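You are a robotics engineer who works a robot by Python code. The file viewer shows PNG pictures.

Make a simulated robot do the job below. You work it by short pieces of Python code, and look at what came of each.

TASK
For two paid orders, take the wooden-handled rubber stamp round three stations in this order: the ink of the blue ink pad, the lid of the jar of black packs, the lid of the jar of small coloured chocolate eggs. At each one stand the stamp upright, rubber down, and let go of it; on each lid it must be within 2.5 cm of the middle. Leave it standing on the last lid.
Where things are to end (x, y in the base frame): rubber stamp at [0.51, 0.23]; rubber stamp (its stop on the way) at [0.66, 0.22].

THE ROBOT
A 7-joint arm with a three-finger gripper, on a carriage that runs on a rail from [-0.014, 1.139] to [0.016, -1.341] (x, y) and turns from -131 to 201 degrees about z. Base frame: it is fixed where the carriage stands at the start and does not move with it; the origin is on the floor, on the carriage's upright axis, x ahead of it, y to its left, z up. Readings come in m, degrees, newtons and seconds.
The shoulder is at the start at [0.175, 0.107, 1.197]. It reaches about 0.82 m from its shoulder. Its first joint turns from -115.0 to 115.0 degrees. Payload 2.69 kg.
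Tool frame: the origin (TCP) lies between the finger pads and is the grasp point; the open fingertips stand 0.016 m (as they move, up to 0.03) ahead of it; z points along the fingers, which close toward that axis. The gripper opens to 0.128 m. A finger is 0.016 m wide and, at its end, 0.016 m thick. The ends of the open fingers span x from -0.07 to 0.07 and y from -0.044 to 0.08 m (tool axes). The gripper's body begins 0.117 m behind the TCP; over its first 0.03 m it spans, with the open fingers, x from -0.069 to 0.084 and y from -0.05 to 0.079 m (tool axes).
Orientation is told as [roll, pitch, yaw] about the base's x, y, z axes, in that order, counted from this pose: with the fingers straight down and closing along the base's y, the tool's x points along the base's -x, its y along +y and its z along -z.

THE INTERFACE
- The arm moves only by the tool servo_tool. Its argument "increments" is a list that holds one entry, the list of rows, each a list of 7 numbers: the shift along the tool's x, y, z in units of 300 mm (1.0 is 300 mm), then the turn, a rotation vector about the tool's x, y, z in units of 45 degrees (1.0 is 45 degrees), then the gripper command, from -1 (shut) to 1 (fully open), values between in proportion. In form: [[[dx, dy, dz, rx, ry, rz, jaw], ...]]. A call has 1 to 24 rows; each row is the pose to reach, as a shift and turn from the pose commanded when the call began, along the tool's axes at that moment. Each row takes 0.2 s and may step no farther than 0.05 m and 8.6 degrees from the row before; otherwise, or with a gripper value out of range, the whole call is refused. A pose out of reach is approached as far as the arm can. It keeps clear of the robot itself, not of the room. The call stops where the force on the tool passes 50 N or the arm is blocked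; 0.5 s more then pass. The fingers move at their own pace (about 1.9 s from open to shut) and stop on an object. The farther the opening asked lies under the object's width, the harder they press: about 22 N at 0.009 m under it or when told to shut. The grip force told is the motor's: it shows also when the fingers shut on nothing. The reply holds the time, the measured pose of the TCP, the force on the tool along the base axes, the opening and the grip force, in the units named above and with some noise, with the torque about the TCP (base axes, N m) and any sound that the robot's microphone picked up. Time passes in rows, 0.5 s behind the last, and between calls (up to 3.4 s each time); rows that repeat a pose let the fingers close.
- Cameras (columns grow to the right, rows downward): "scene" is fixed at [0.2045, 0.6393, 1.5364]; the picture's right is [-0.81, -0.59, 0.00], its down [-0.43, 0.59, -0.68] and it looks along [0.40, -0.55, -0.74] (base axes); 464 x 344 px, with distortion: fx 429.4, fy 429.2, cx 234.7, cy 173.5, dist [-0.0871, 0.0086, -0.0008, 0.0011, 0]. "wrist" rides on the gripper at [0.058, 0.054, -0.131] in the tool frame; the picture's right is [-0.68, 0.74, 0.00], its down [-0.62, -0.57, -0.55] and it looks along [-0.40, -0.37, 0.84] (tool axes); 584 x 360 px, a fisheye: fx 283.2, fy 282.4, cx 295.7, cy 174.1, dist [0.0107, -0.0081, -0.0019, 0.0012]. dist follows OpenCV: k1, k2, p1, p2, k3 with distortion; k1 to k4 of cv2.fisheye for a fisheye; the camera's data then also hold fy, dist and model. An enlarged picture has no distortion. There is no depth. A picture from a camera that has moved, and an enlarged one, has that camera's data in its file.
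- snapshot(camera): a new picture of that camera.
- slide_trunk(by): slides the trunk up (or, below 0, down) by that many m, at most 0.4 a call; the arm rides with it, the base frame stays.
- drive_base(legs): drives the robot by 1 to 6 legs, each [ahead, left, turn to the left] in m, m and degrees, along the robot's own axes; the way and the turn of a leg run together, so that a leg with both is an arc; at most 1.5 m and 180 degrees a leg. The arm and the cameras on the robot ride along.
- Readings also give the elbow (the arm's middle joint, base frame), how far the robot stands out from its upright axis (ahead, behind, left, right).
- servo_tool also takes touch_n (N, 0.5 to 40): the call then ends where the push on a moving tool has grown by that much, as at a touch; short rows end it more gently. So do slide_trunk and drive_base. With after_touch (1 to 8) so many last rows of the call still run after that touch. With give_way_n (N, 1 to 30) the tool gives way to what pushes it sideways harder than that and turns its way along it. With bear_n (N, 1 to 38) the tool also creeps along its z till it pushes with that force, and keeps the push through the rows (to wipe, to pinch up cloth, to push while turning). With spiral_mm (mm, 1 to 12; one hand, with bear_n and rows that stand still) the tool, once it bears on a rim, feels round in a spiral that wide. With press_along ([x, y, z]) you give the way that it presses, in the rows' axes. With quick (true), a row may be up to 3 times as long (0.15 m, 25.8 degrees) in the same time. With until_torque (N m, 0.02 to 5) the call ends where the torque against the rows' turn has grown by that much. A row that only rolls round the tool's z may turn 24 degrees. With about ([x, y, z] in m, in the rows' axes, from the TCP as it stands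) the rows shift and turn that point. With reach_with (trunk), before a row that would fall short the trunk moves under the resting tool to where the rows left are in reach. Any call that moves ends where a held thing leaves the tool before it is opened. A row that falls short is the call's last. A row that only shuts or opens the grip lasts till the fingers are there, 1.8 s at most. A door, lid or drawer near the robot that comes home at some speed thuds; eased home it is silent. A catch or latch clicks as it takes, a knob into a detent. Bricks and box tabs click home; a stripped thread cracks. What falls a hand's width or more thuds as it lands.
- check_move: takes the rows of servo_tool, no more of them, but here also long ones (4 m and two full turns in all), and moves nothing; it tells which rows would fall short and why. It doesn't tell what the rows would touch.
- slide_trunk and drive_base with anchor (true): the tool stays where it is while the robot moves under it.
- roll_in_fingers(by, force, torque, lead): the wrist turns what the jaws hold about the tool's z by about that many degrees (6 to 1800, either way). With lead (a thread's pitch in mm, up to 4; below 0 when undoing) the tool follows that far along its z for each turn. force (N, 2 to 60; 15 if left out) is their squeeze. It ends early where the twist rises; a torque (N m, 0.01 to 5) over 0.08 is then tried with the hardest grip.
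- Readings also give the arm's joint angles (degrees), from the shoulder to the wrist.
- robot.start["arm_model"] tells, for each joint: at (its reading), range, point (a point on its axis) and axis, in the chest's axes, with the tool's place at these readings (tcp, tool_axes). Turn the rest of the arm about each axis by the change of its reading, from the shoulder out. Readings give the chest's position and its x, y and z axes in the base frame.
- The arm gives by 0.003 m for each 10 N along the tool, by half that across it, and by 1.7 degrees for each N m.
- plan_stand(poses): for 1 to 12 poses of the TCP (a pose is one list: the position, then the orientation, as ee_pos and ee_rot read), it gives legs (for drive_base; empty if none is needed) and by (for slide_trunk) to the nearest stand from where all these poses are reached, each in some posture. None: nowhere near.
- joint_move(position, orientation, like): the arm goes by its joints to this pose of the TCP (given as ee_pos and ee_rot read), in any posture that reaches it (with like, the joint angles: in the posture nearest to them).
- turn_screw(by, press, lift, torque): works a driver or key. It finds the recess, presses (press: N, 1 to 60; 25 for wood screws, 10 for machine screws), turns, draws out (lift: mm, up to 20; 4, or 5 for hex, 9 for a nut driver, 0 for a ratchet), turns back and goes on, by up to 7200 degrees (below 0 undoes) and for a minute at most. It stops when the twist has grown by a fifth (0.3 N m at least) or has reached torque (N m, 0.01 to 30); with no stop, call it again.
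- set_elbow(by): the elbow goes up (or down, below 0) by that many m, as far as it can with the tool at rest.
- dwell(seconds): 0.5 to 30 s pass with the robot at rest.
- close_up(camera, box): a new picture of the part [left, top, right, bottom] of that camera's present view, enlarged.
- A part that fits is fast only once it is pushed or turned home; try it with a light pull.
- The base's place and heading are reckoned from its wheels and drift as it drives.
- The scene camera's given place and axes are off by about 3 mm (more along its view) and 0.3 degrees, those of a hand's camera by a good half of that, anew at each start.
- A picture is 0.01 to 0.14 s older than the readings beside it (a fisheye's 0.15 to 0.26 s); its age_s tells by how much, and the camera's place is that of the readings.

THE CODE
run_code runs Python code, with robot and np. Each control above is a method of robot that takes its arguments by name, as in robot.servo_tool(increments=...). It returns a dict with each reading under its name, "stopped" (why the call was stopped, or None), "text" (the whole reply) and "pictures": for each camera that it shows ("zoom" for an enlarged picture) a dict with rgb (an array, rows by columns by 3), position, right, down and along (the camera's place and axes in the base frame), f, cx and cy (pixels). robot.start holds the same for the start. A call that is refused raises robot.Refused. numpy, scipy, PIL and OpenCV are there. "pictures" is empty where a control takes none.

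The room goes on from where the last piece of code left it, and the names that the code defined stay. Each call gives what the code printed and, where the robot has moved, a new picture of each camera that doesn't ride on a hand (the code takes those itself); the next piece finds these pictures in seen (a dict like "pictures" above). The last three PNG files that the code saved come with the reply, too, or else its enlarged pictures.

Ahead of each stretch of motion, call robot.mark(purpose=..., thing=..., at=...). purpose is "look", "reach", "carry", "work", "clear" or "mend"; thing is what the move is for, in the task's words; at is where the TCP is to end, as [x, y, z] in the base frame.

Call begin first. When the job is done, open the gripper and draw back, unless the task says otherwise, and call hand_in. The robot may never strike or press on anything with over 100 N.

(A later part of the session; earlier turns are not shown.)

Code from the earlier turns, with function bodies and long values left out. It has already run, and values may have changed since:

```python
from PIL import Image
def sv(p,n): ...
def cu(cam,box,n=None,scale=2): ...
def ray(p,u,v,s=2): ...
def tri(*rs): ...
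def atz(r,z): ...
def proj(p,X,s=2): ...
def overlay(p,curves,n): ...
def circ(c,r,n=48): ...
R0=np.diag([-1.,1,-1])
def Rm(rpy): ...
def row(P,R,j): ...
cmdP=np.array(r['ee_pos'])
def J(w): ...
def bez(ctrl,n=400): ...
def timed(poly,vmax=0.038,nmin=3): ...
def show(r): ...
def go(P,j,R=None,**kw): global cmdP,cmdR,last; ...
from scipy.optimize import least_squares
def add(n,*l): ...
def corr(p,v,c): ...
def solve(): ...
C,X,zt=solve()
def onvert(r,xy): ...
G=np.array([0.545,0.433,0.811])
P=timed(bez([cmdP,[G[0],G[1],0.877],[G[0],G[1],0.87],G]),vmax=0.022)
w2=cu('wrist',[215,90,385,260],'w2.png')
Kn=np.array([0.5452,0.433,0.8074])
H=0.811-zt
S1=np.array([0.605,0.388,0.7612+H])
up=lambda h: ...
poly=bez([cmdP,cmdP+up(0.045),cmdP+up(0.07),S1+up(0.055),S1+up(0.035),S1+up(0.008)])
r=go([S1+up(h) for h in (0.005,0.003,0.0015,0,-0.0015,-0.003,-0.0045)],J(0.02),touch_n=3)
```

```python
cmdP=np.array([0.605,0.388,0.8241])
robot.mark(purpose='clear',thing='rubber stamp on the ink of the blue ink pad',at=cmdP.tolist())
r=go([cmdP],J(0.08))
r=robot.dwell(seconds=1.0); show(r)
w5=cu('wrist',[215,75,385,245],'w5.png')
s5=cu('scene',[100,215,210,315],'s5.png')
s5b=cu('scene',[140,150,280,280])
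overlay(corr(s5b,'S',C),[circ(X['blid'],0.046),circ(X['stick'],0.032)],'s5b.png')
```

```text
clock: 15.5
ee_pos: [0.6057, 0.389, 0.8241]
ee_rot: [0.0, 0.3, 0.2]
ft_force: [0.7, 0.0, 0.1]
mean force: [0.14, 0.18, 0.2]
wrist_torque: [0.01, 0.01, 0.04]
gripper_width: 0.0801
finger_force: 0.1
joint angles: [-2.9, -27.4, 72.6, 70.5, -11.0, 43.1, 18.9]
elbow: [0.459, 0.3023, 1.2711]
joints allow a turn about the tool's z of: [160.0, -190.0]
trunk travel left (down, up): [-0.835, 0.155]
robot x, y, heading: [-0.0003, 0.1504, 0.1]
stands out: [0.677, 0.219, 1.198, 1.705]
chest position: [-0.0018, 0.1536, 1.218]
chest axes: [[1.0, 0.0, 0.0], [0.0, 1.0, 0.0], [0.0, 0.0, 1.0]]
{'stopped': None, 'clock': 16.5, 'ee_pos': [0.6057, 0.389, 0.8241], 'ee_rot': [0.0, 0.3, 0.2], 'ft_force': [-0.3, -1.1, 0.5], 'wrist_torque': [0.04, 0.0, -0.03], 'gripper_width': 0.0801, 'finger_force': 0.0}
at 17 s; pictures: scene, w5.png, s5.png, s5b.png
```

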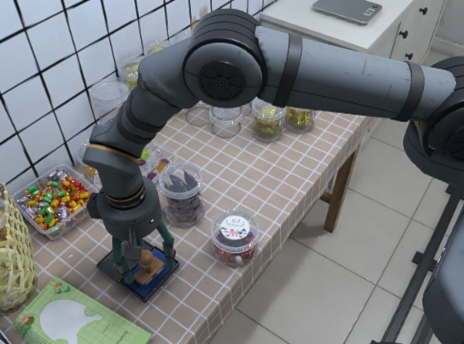

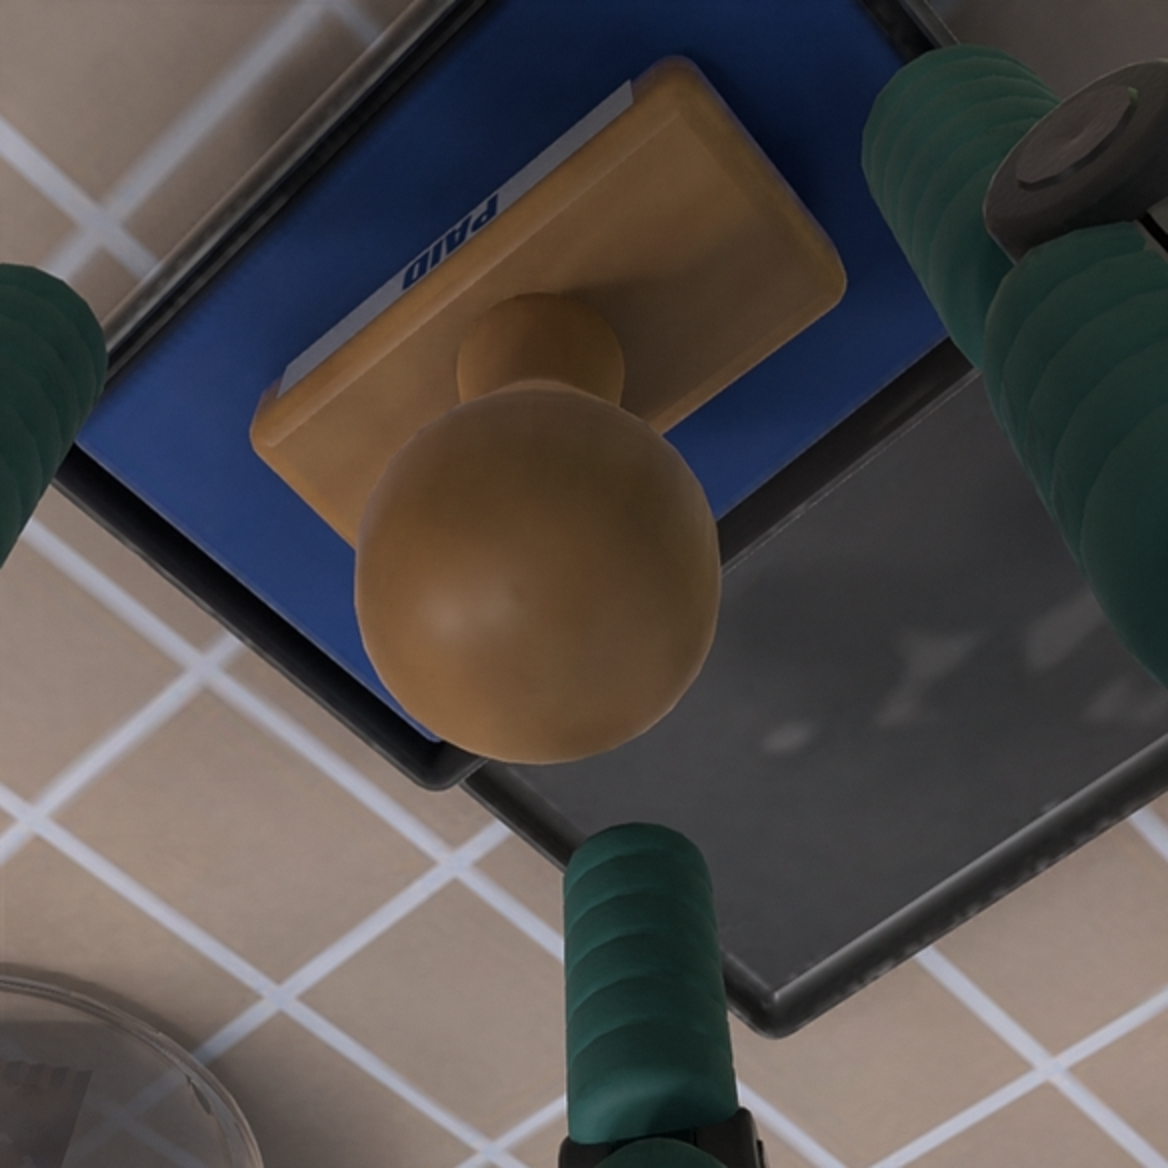

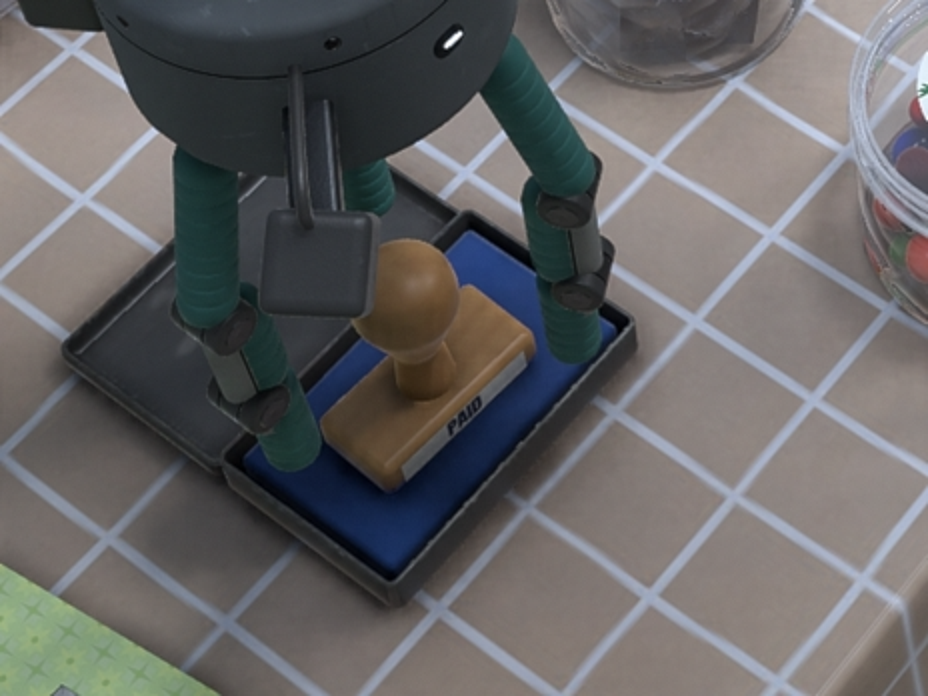

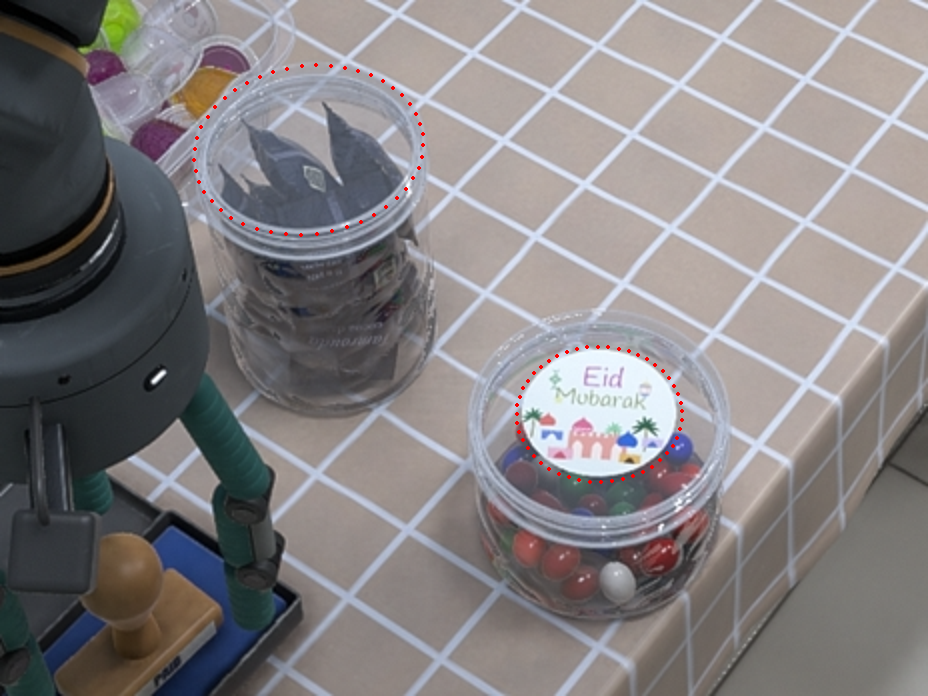

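```python
S2=np.array([0.658,0.216,0.866+H])
poly=bez([cmdP,cmdP+up(0.10),cmdP+up(0.19),S2+up(0.06)+[-0.005,0.02,0],S2+up(0.05),S2+up(0.012)])
print([p.round(3) for p in poly[::30]])
assert poly[(poly[:,1]<0.325)&(poly[:,1]>0.23),2].min()>S2[2]+0.02
robot.mark(purpose='reach',thing='rubber stamp',at=cmdP.tolist())
r=go([cmdP],J(0.02))
assert 0.027<r['gripper_width']<0.033 and r['finger_force']>10
robot.mark(purpose='carry',thing='rubber stamp to the lid of the jar of black packs',at=S2.round(4).tolist())
r=go(timed(poly,vmax=0.032),J(0.02))
w6=cu('wrist',[200,60,400,260])
overlay(corr(w6,'D',C),[circ(X['blid'],0.046)],'w6.png')
s6=cu('scene',[130,125,240,235],'s6.png')
```

```text
[array([0.605, 0.388, 0.824]), array([0.605, 0.387, 0.861]), array([0.606, 0.384, 0.894]), array([0.609, 0.376, 0.923]), array([0.613, 0.362, 0.946]), array([0.619, 0.345, 0.963]), array([0.625, 0.323, 0.974]), array([0.632, 0.3  , 0.981]), array([0.64 , 0.277, 0.983]), array([0.646, 0.256, 0.981]), array([0.651, 0.239, 0.976]), array([0.655, 0.226, 0.968]), array([0.657, 0.219, 0.958]), array([0.658, 0.216, 0.946])]
clock: 17.7
ee_pos: [0.6058, 0.389, 0.8241]
ee_rot: [0.0, 0.3, 0.2]
ft_force: [0.8, -0.5, 0.6]
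mean force: [-0.14, 0.03, 0.04]
wrist_torque: [0.02, 0.0, 0.02]
gripper_width: 0.0306
finger_force: 20.7
joint angles: [-2.9, -27.4, 72.6, 70.5, -11.0, 43.1, 18.8]
elbow: [0.459, 0.3023, 1.2711]
joints allow a turn about the tool's z of: [160.0, -190.0]
trunk travel left (down, up): [-0.835, 0.155]
robot x, y, heading: [-0.0003, 0.1504, 0.1]
stands out: [0.677, 0.219, 1.198, 1.705]
chest position: [-0.0018, 0.1536, 1.218]
chest axes: [[1.0, 0.0, 0.0], [0.0, 1.0, 0.0], [0.0, 0.0, 1.0]]
clock: 21.0
ee_pos: [0.6583, 0.218, 0.9435]
ee_rot: [0.0, 0.3, 0.2]
ft_force: [0.2, 0.5, -0.5]
wrist_torque: [0.0, -0.02, 0.01]
gripper_width: 0.0306
finger_force: 21.1
joint angles: [9.0, -20.4, 55.8, 75.4, -15.2, 57.2, -4.1]
elbow: [0.4668, 0.1788, 1.3504]
joints allow a turn about the tool's z of: [180.0, -170.0]
trunk travel left (down, up): [-0.835, 0.155]
robot x, y, heading: [-0.0003, 0.1504, 0.1]
stands out: [0.731, 0.218, 1.198, 1.705]
chest position: [-0.0017, 0.1537, 1.218]
chest axes: [[1.0, 0.0, -0.0001], [0.0, 1.0, -0.0001], [0.0001, 0.0001, 1.0]]
at 21 s; pictures: scene, w6.png, s6.png
```

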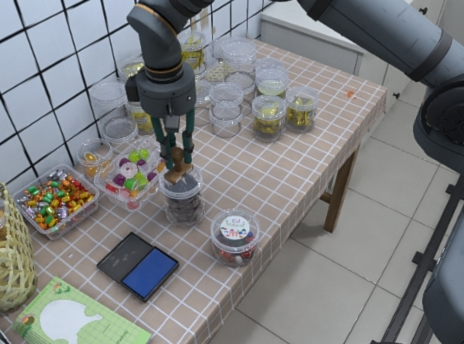

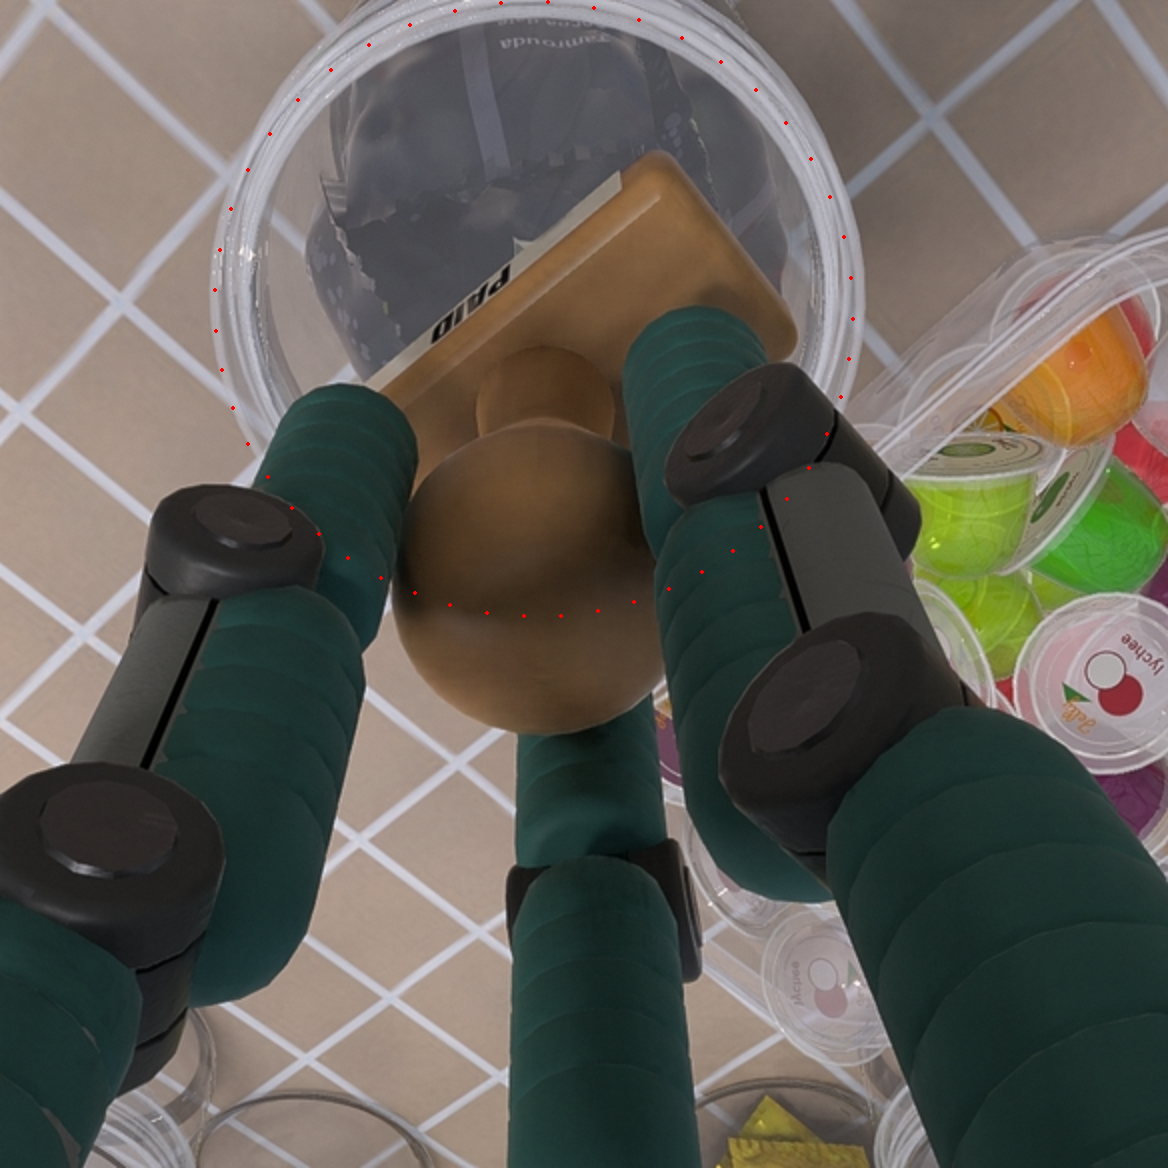

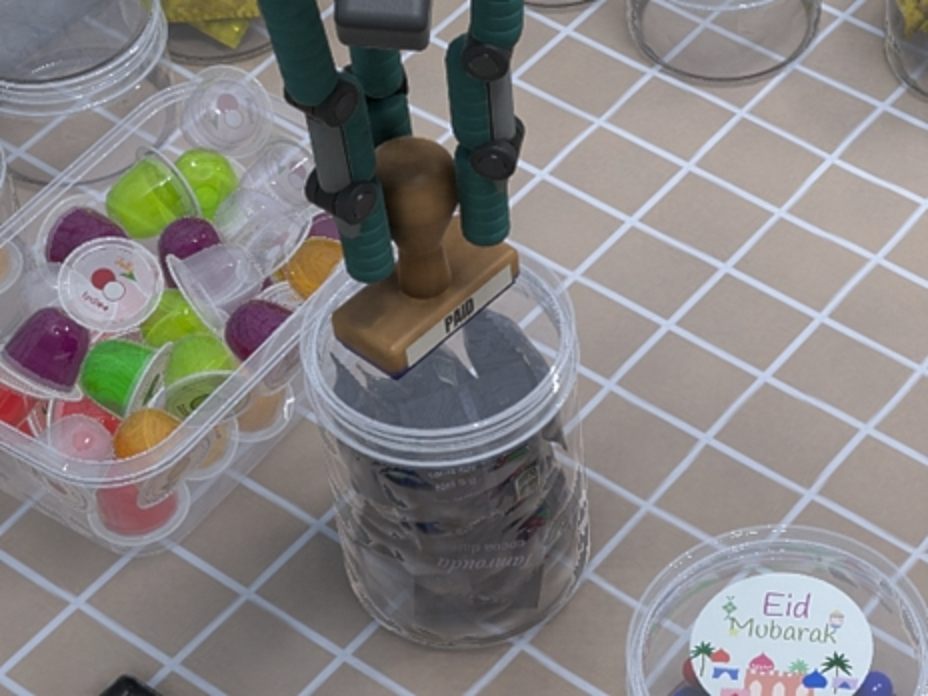

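```python
S2=np.array([0.6575,0.2155,0.866+H])
r=go([S2+up(h) for h in (0.008,0.005,0.003,0.0015,0,-0.0015,-0.003,-0.0045,-0.006,-0.0075)],J(0.02),touch_n=3)
cmdP[:2]=S2[:2]
w7=cu('wrist',[200,60,400,260],'w7.png')
s7=cu('scene',[130,125,240,235],'s7.png')
```

```text
clock: 22.5
ee_pos: [0.6592, 0.2167, 0.9352]
ee_rot: [0.0, 0.2, 0.2]
ft_force: [0.2, 1.0, 0.6]
wrist_torque: [-0.01, -0.01, 0.0]
gripper_width: 0.0306
finger_force: 20.6
joint angles: [9.2, -20.5, 56.5, 75.9, -14.7, 55.8, -3.7]
elbow: [0.4683, 0.177, 1.3468]
joints allow a turn about the tool's z of: [180.0, -170.0]
trunk travel left (down, up): [-0.835, 0.155]
robot x, y, heading: [-0.0003, 0.1504, 0.1]
stands out: [0.73, 0.219, 1.198, 1.705]
chest position: [-0.002, 0.1536, 1.218]
chest axes: [[1.0, 0.0, 0.0001], [0.0, 1.0, 0.0], [-0.0001, 0.0, 1.0]]
stopped in row 5: the force on the tool changed by as much as was asked; the commanded pose now lies on the row's line, as far along as the tool got
at 23 s; pictures: scene, w7.png, s7.png
```

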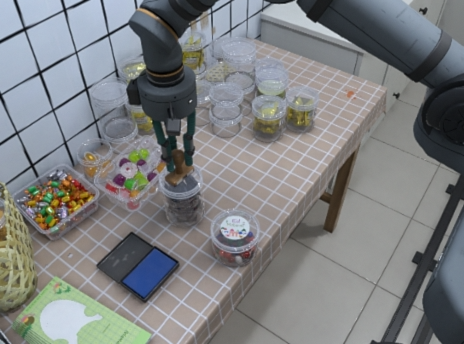

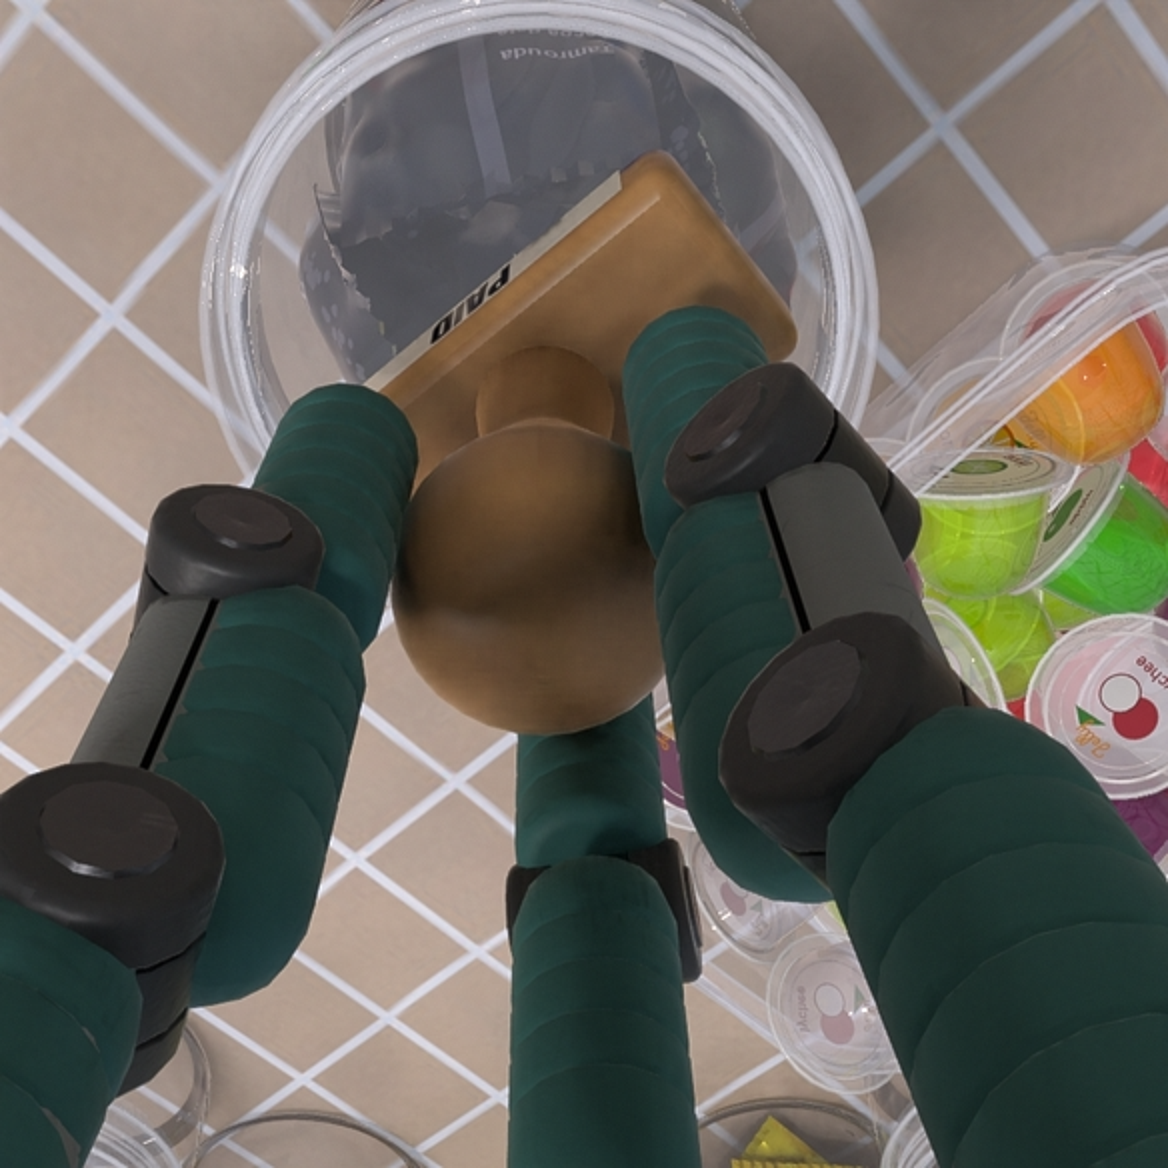

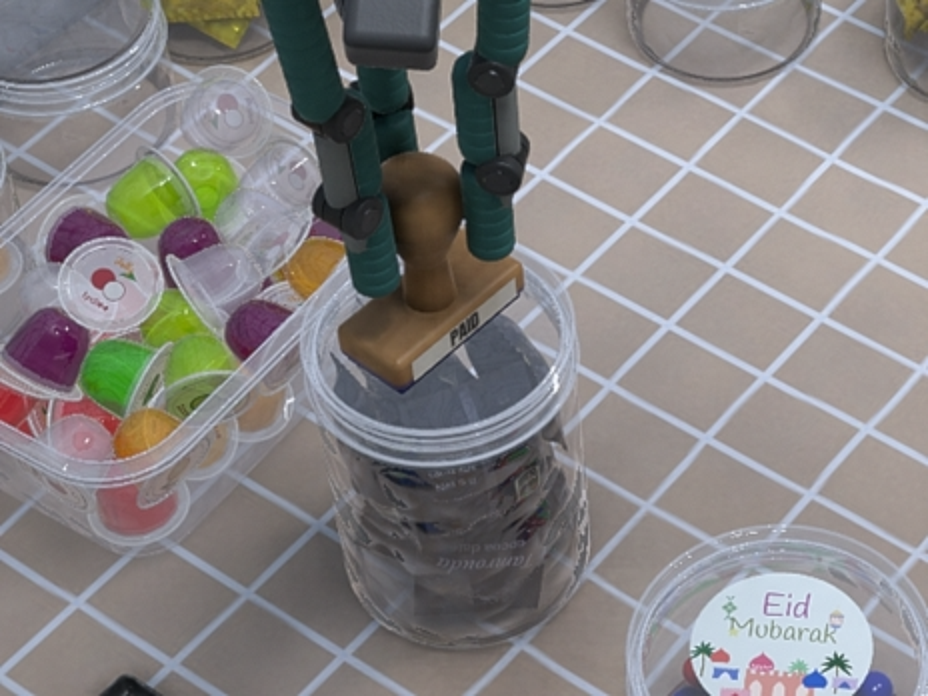

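```python
robot.mark(purpose='clear',thing='rubber stamp on the lid of the jar of black packs',at=cmdP.tolist())
r=go([cmdP],J(0.08))
r=robot.dwell(seconds=1.0); show(r)
w8=cu('wrist',[200,60,400,260],'w8.png')
s8=cu('scene',[140,140,280,280])
overlay(corr(s8,'S',C),[circ(X['stick'],0.032)],'s8.png')
```

```text
clock: 23.7
ee_pos: [0.6591, 0.2167, 0.9352]
ee_rot: [0.0, 0.3, 0.2]
ft_force: [-0.5, -0.1, 0.2]
mean force: [0.09, 0.12, 0.04]
wrist_torque: [0.01, 0.0, -0.02]
gripper_width: 0.0795
finger_force: 0.0
joint angles: [9.2, -20.5, 56.5, 75.9, -14.7, 55.8, -3.7]
elbow: [0.4683, 0.177, 1.3468]
joints allow a turn about the tool's z of: [180.0, -170.0]
trunk travel left (down, up): [-0.835, 0.155]
robot x, y, heading: [-0.0003, 0.1504, 0.1]
stands out: [0.73, 0.218, 1.198, 1.705]
chest position: [-0.0018, 0.1536, 1.218]
chest axes: [[1.0, 0.0, 0.0], [0.0, 1.0, 0.0], [0.0, 0.0, 1.0]]
{'stopped': None, 'clock': 24.7, 'ee_pos': [0.6591, 0.2167, 0.9352], 'ee_rot': [0.0, 0.3, 0.2], 'ft_force': [0.3, 0.1, 0.5], 'wrist_torque': [0.03, -0.03, -0.01], 'gripper_width': 0.0795, 'finger_force': 0.1}
at 25 s; pictures: scene, w8.png, s8.png
```

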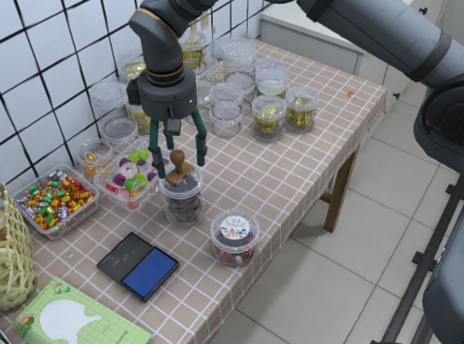

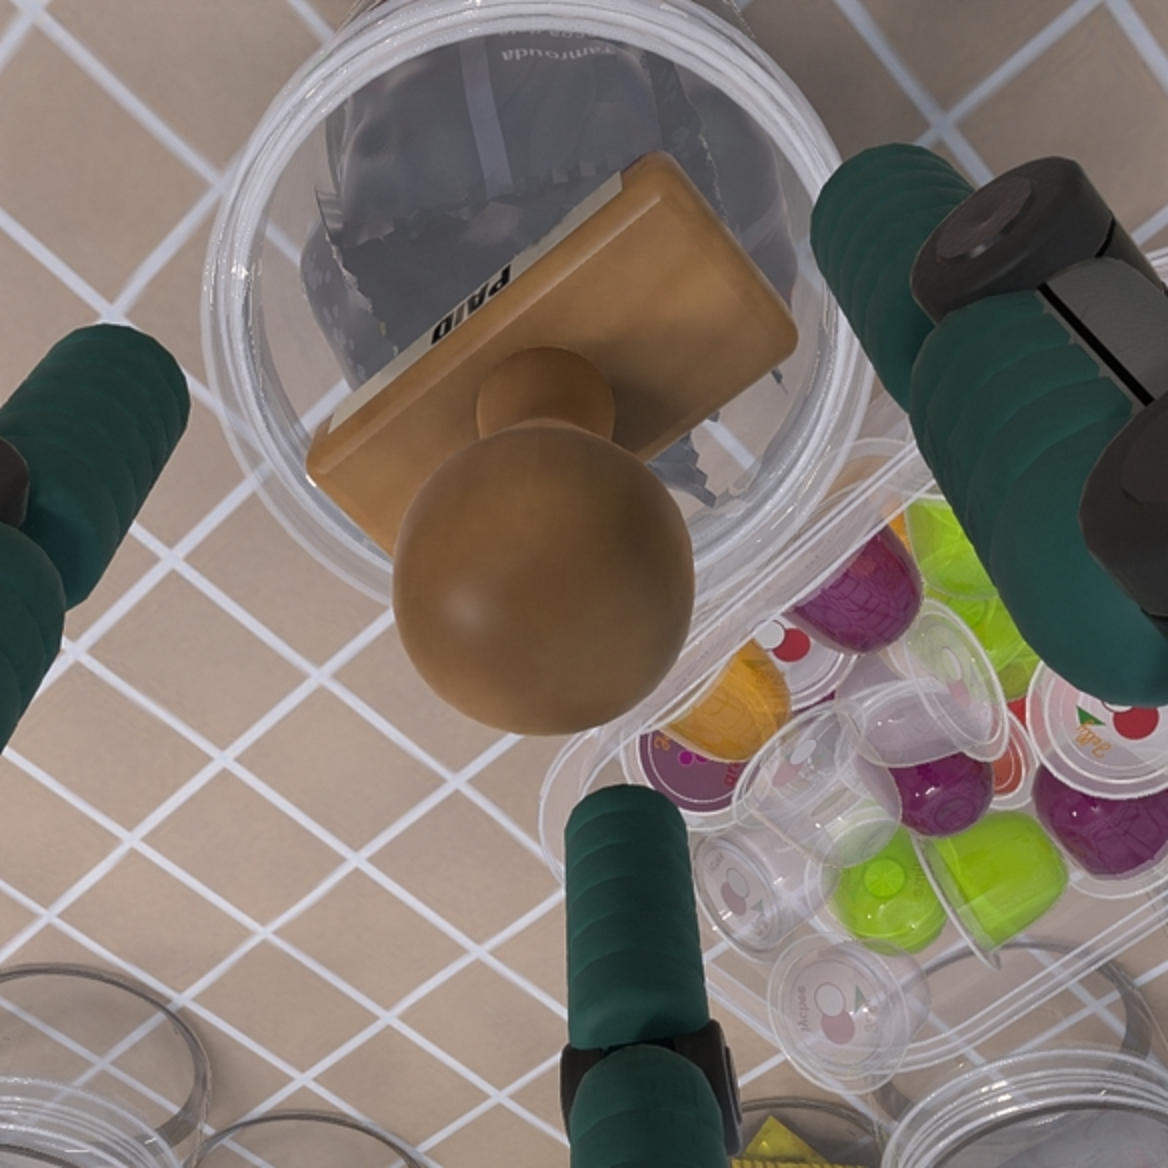

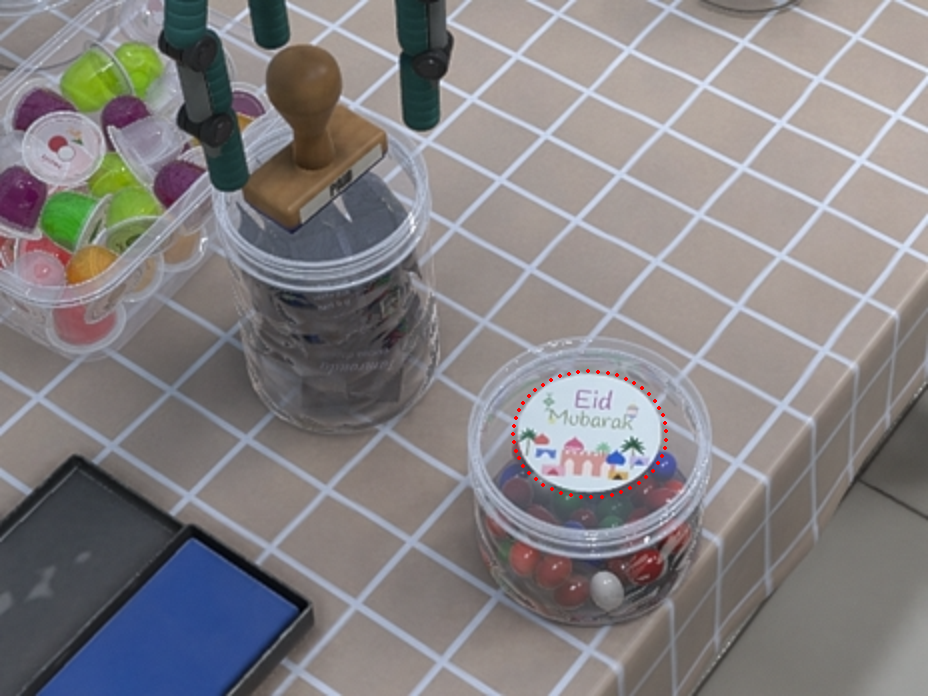

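```python
def fitc(P):
    P=np.array(P)[:,:2]; s=least_squares(lambda x:np.linalg.norm(P-x[:2],axis=1)-x[2],np.r_[P.mean(0),0.05]); return s.x.round(4)
q=corr(w8,'D',C)
c=fitc([atz(ray(q,*uv),0.871) for uv in ((201,310),(235,460),(320,565),(390,605),(700,610),(790,535),(850,440),(876,310))])
off=np.linalg.norm(c[:2]-np.array(r['ee_pos'][:2])); print('lid',c,'offset',off); assert off<0.015
S3=np.array([0.505,0.227,0.8218+H])
poly=bez([cmdP,cmdP+up(0.035),cmdP+up(0.045)+[-0.02,0,0],S3+up(0.085),S3+up(0.05),S3+up(0.011)])
print([p.round(3) for p in poly[::30]])
robot.mark(purpose='reach',thing='rubber stamp',at=cmdP.tolist())
r=go([cmdP],J(0.02))
assert 0.027<r['gripper_width']<0.033 and r['finger_force']>10
robot.mark(purpose='carry',thing='rubber stamp to the lid of the jar of small coloured chocolate eggs',at=S3.round(4).tolist())
r=go(timed(poly,vmax=0.03),J(0.02))
w9=cu('wrist',[185,35,415,265])
overlay(corr(w9,'D',C),[circ(X['stick'],0.032),circ(X['stick'],0.052)],'w9.png')
s9=cu('scene',[140,140,280,280],'s9.png')
```

```text
lid [0.6554 0.2164 0.0462] offset 0.003712142238654153
[array([0.658, 0.216, 0.935]), array([0.656, 0.216, 0.947]), array([0.651, 0.216, 0.956]), array([0.641, 0.216, 0.962]), array([0.626, 0.217, 0.966]), array([0.608, 0.219, 0.968]), array([0.588, 0.22 , 0.967]), array([0.568, 0.222, 0.963]), array([0.548, 0.223, 0.958]), array([0.532, 0.225, 0.95 ]), array([0.519, 0.226, 0.94 ]), array([0.51 , 0.227, 0.929]), array([0.506, 0.227, 0.916]), array([0.505, 0.227, 0.901])]
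clock: 25.9
ee_pos: [0.6592, 0.2167, 0.935]
ee_rot: [0.0, 0.3, 0.2]
ft_force: [0.3, -0.4, -0.2]
mean force: [0.04, 0.08, 0.02]
wrist_torque: [-0.02, 0.02, 0.01]
gripper_width: 0.0304
finger_force: 20.7
joint angles: [9.2, -20.5, 56.5, 75.9, -14.7, 55.8, -3.7]
elbow: [0.4683, 0.177, 1.3468]
joints allow a turn about the tool's z of: [180.0, -170.0]
trunk travel left (down, up): [-0.835, 0.155]
robot x, y, heading: [-0.0003, 0.1504, 0.1]
stands out: [0.73, 0.219, 1.198, 1.705]
chest position: [-0.0018, 0.1536, 1.218]
chest axes: [[1.0, 0.0, 0.0], [0.0, 1.0, 0.0], [0.0, 0.0, 1.0]]
clock: 28.5
ee_pos: [0.5035, 0.226, 0.8961]
ee_rot: [0.0, 0.2, 0.2]
ft_force: [-0.3, 0.2, -1.4]
wrist_torque: [-0.01, -0.02, -0.01]
gripper_width: 0.0304
finger_force: 20.8
joint angles: [14.8, -36.1, 45.2, 121.7, -3.4, 15.3, 16.8]
elbow: [0.4215, 0.1965, 1.3922]
joints allow a turn about the tool's z of: [160.0, -190.0]
trunk travel left (down, up): [-0.835, 0.155]
robot x, y, heading: [-0.0003, 0.1504, 0.1]
stands out: [0.575, 0.219, 1.198, 1.705]
chest position: [-0.0019, 0.1536, 1.218]
chest axes: [[1.0, 0.0, 0.0], [0.0, 1.0, 0.0], [0.0, 0.0, 1.0]]
at 29 s; pictures: scene, w9.png, s9.png
```

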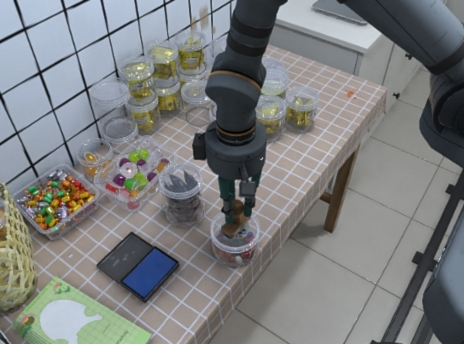

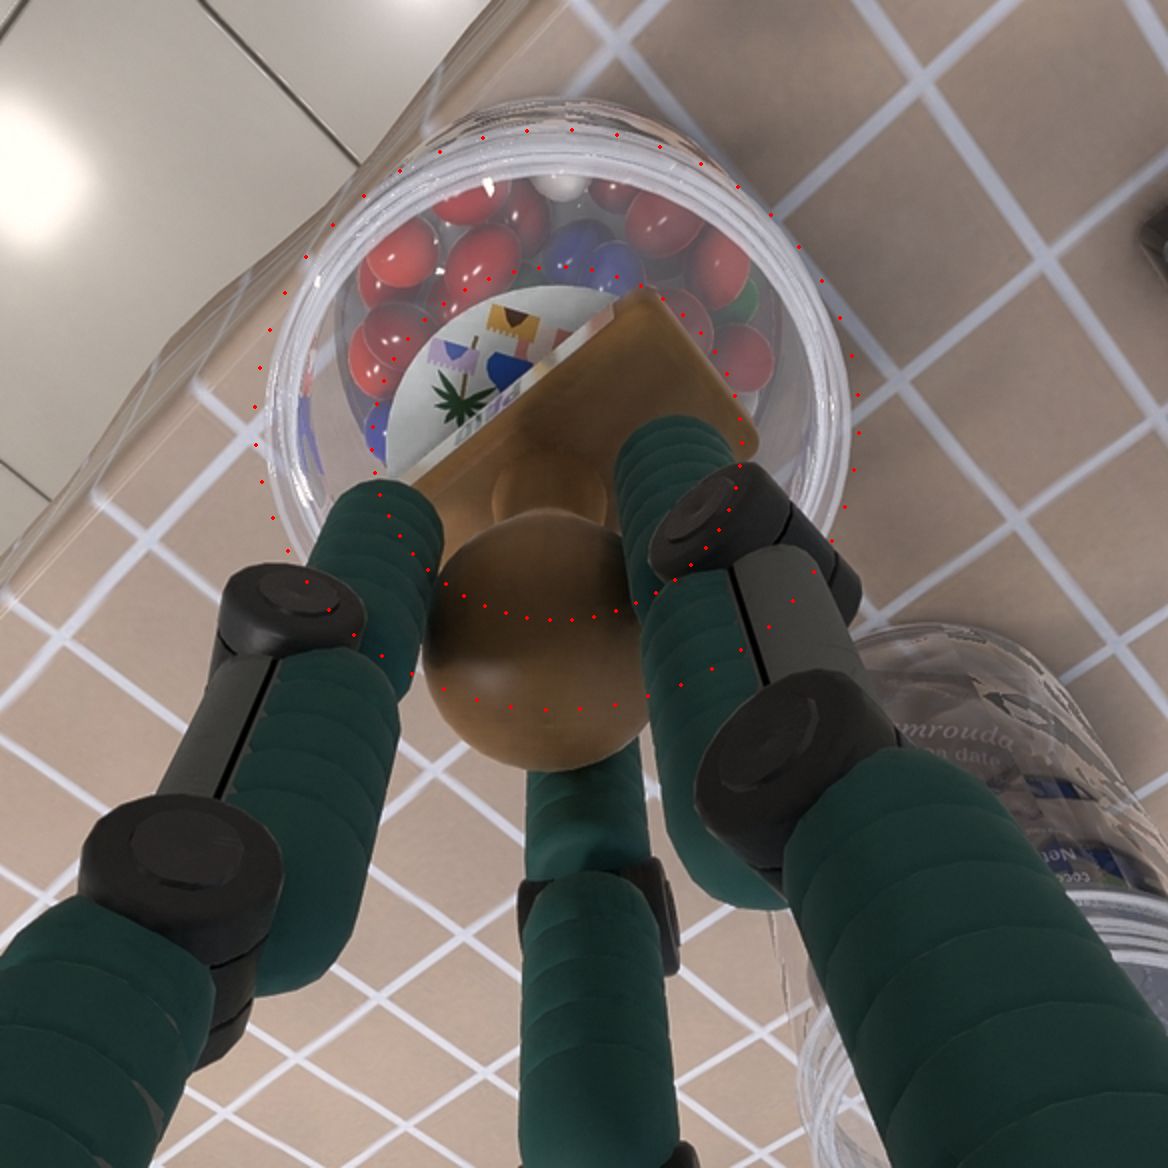

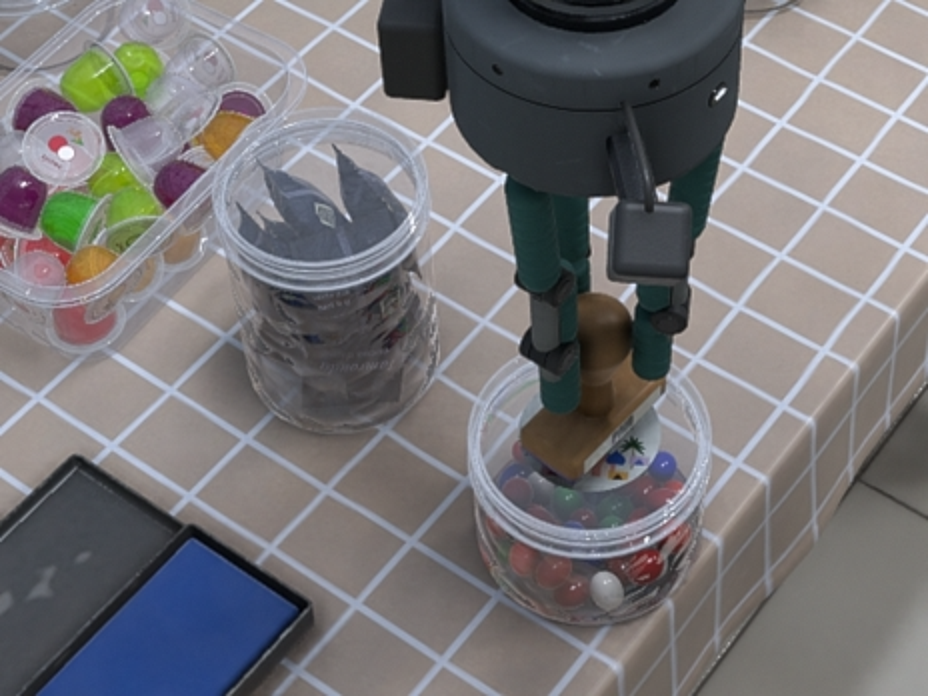

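```python
S3[:2]=[0.506,0.2265]
r=go([S3+up(h) for h in (0.007,0.0045,0.003,0.0015,0,-0.0015,-0.003,-0.0045,-0.006,-0.0075)],J(0.02),touch_n=3)
cmdP[:2]=S3[:2]
w10=cu('wrist',[185,35,415,265],'w10.png')
```

```text
clock: 30.4
ee_pos: [0.5058, 0.227, 0.8865]
ee_rot: [0.0, 0.3, 0.2]
ft_force: [-1.0, 0.2, 0.5]
wrist_torque: [-0.01, -0.02, -0.02]
gripper_width: 0.0304
finger_force: 20.8
joint angles: [14.7, -35.9, 47.3, 120.7, -3.1, 14.0, 17.0]
elbow: [0.4268, 0.1988, 1.3881]
joints allow a turn about the tool's z of: [170.0, -190.0]
trunk travel left (down, up): [-0.835, 0.155]
robot x, y, heading: [-0.0003, 0.1504, 0.1]
stands out: [0.577, 0.219, 1.198, 1.705]
chest position: [-0.0018, 0.1536, 1.218]
chest axes: [[1.0, 0.0, 0.0], [0.0, 1.0, 0.0], [0.0, 0.0, 1.0]]
stopped in row 7: the force on the tool changed by as much as was asked; the commanded pose now lies on the row's line, as far along as the tool got
at 30 s; pictures: scene, w10.png
```

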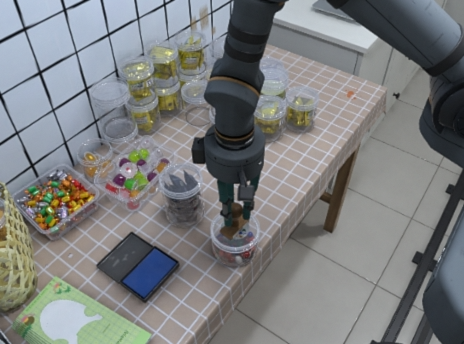

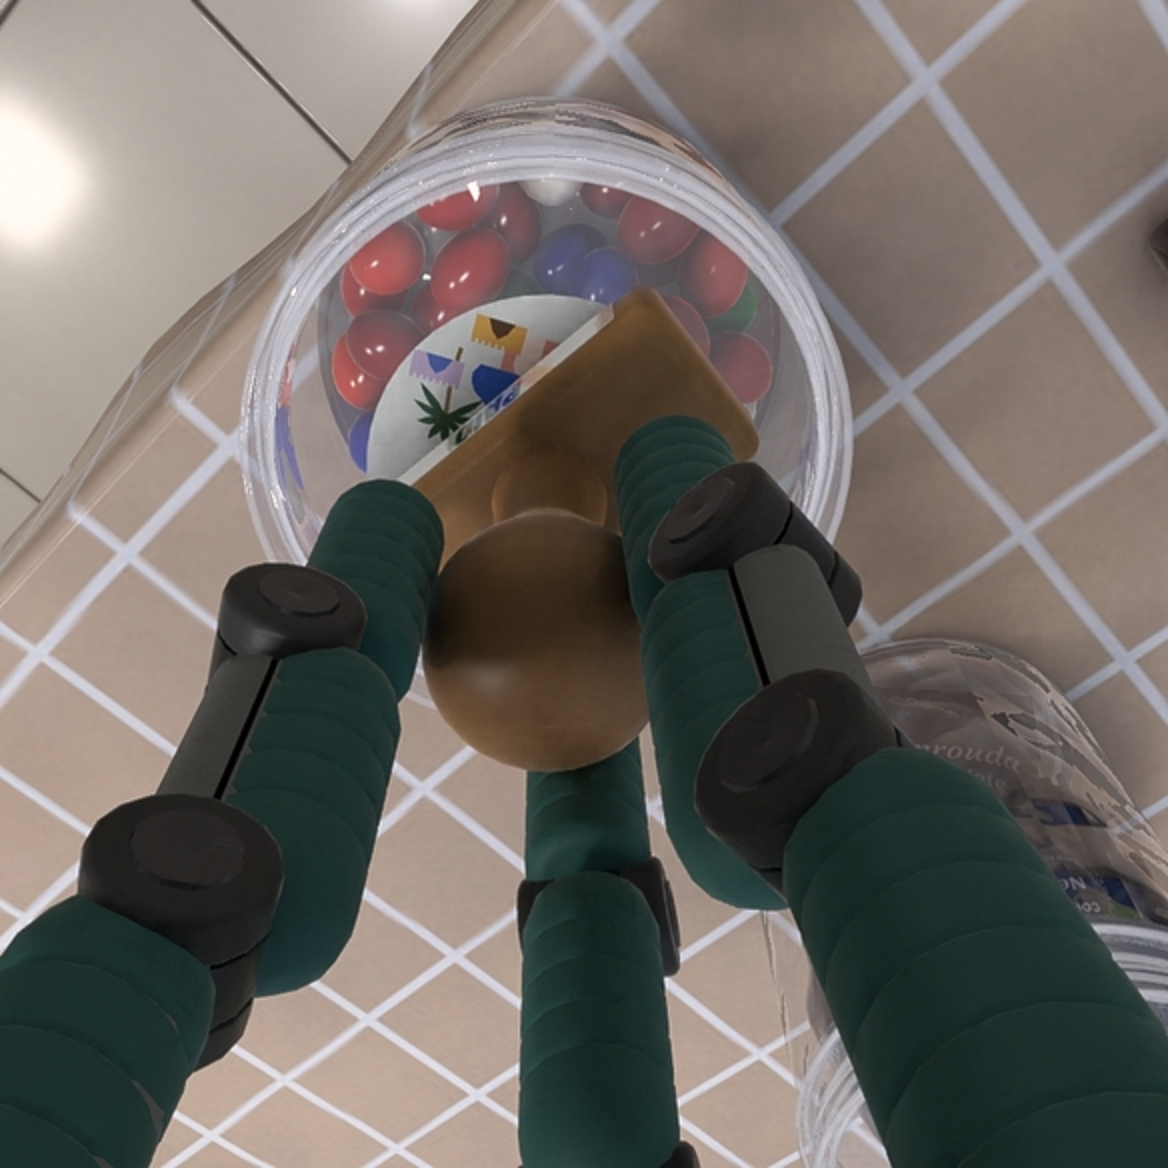

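```python
E=cmdP+up(0.15)
P=timed(bez([cmdP,E]),vmax=0.032)
chk=robot.check_move(increments=[[list(map(float,row(p,R0,1))) for p in P]])['text']; print(chk); assert 'every row' in chk
robot.mark(purpose='clear',thing='rubber stamp on the lid of the jar of small coloured chocolate eggs',at=E.tolist())
r=go([cmdP]+list(P),np.r_[J(0.06),np.linspace(J(0.07),1,len(P))])
w11=cu('wrist',[225,30,355,160],'w11.png')
s11=cu('scene',[85,150,285,330],'s11.png')
w12=robot.snapshot(camera='wrist')['pictures']['wrist']; Image.fromarray(w12['rgb']).resize((1168,720),Image.BICUBIC).save('w12.png')
```

```text
every row is in reach
clock: 33.0
ee_pos: [0.5042, 0.2269, 1.0365]
ee_rot: [0.0, 0.0, 0.3]
ft_force: [-0.5, -0.1, 0.3]
wrist_torque: [0.0, -0.01, 0.02]
gripper_width: 0.1274
finger_force: 0.1
joint angles: [12.9, -33.4, 21.3, 118.8, -12.2, 46.5, 8.1]
elbow: [0.3394, 0.1664, 1.4729]
joints allow a turn about the tool's z of: [180.0, -180.0]
trunk travel left (down, up): [-0.835, 0.155]
robot x, y, heading: [-0.0003, 0.1504, 0.1]
stands out: [0.587, 0.218, 1.198, 1.705]
chest position: [-0.0019, 0.1534, 1.218]
chest axes: [[1.0, 0.0, 0.0001], [0.0, 1.0, 0.0002], [-0.0001, -0.0002, 1.0]]
at 33 s; pictures: scene, w11.png, s11.png, w12.png
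```

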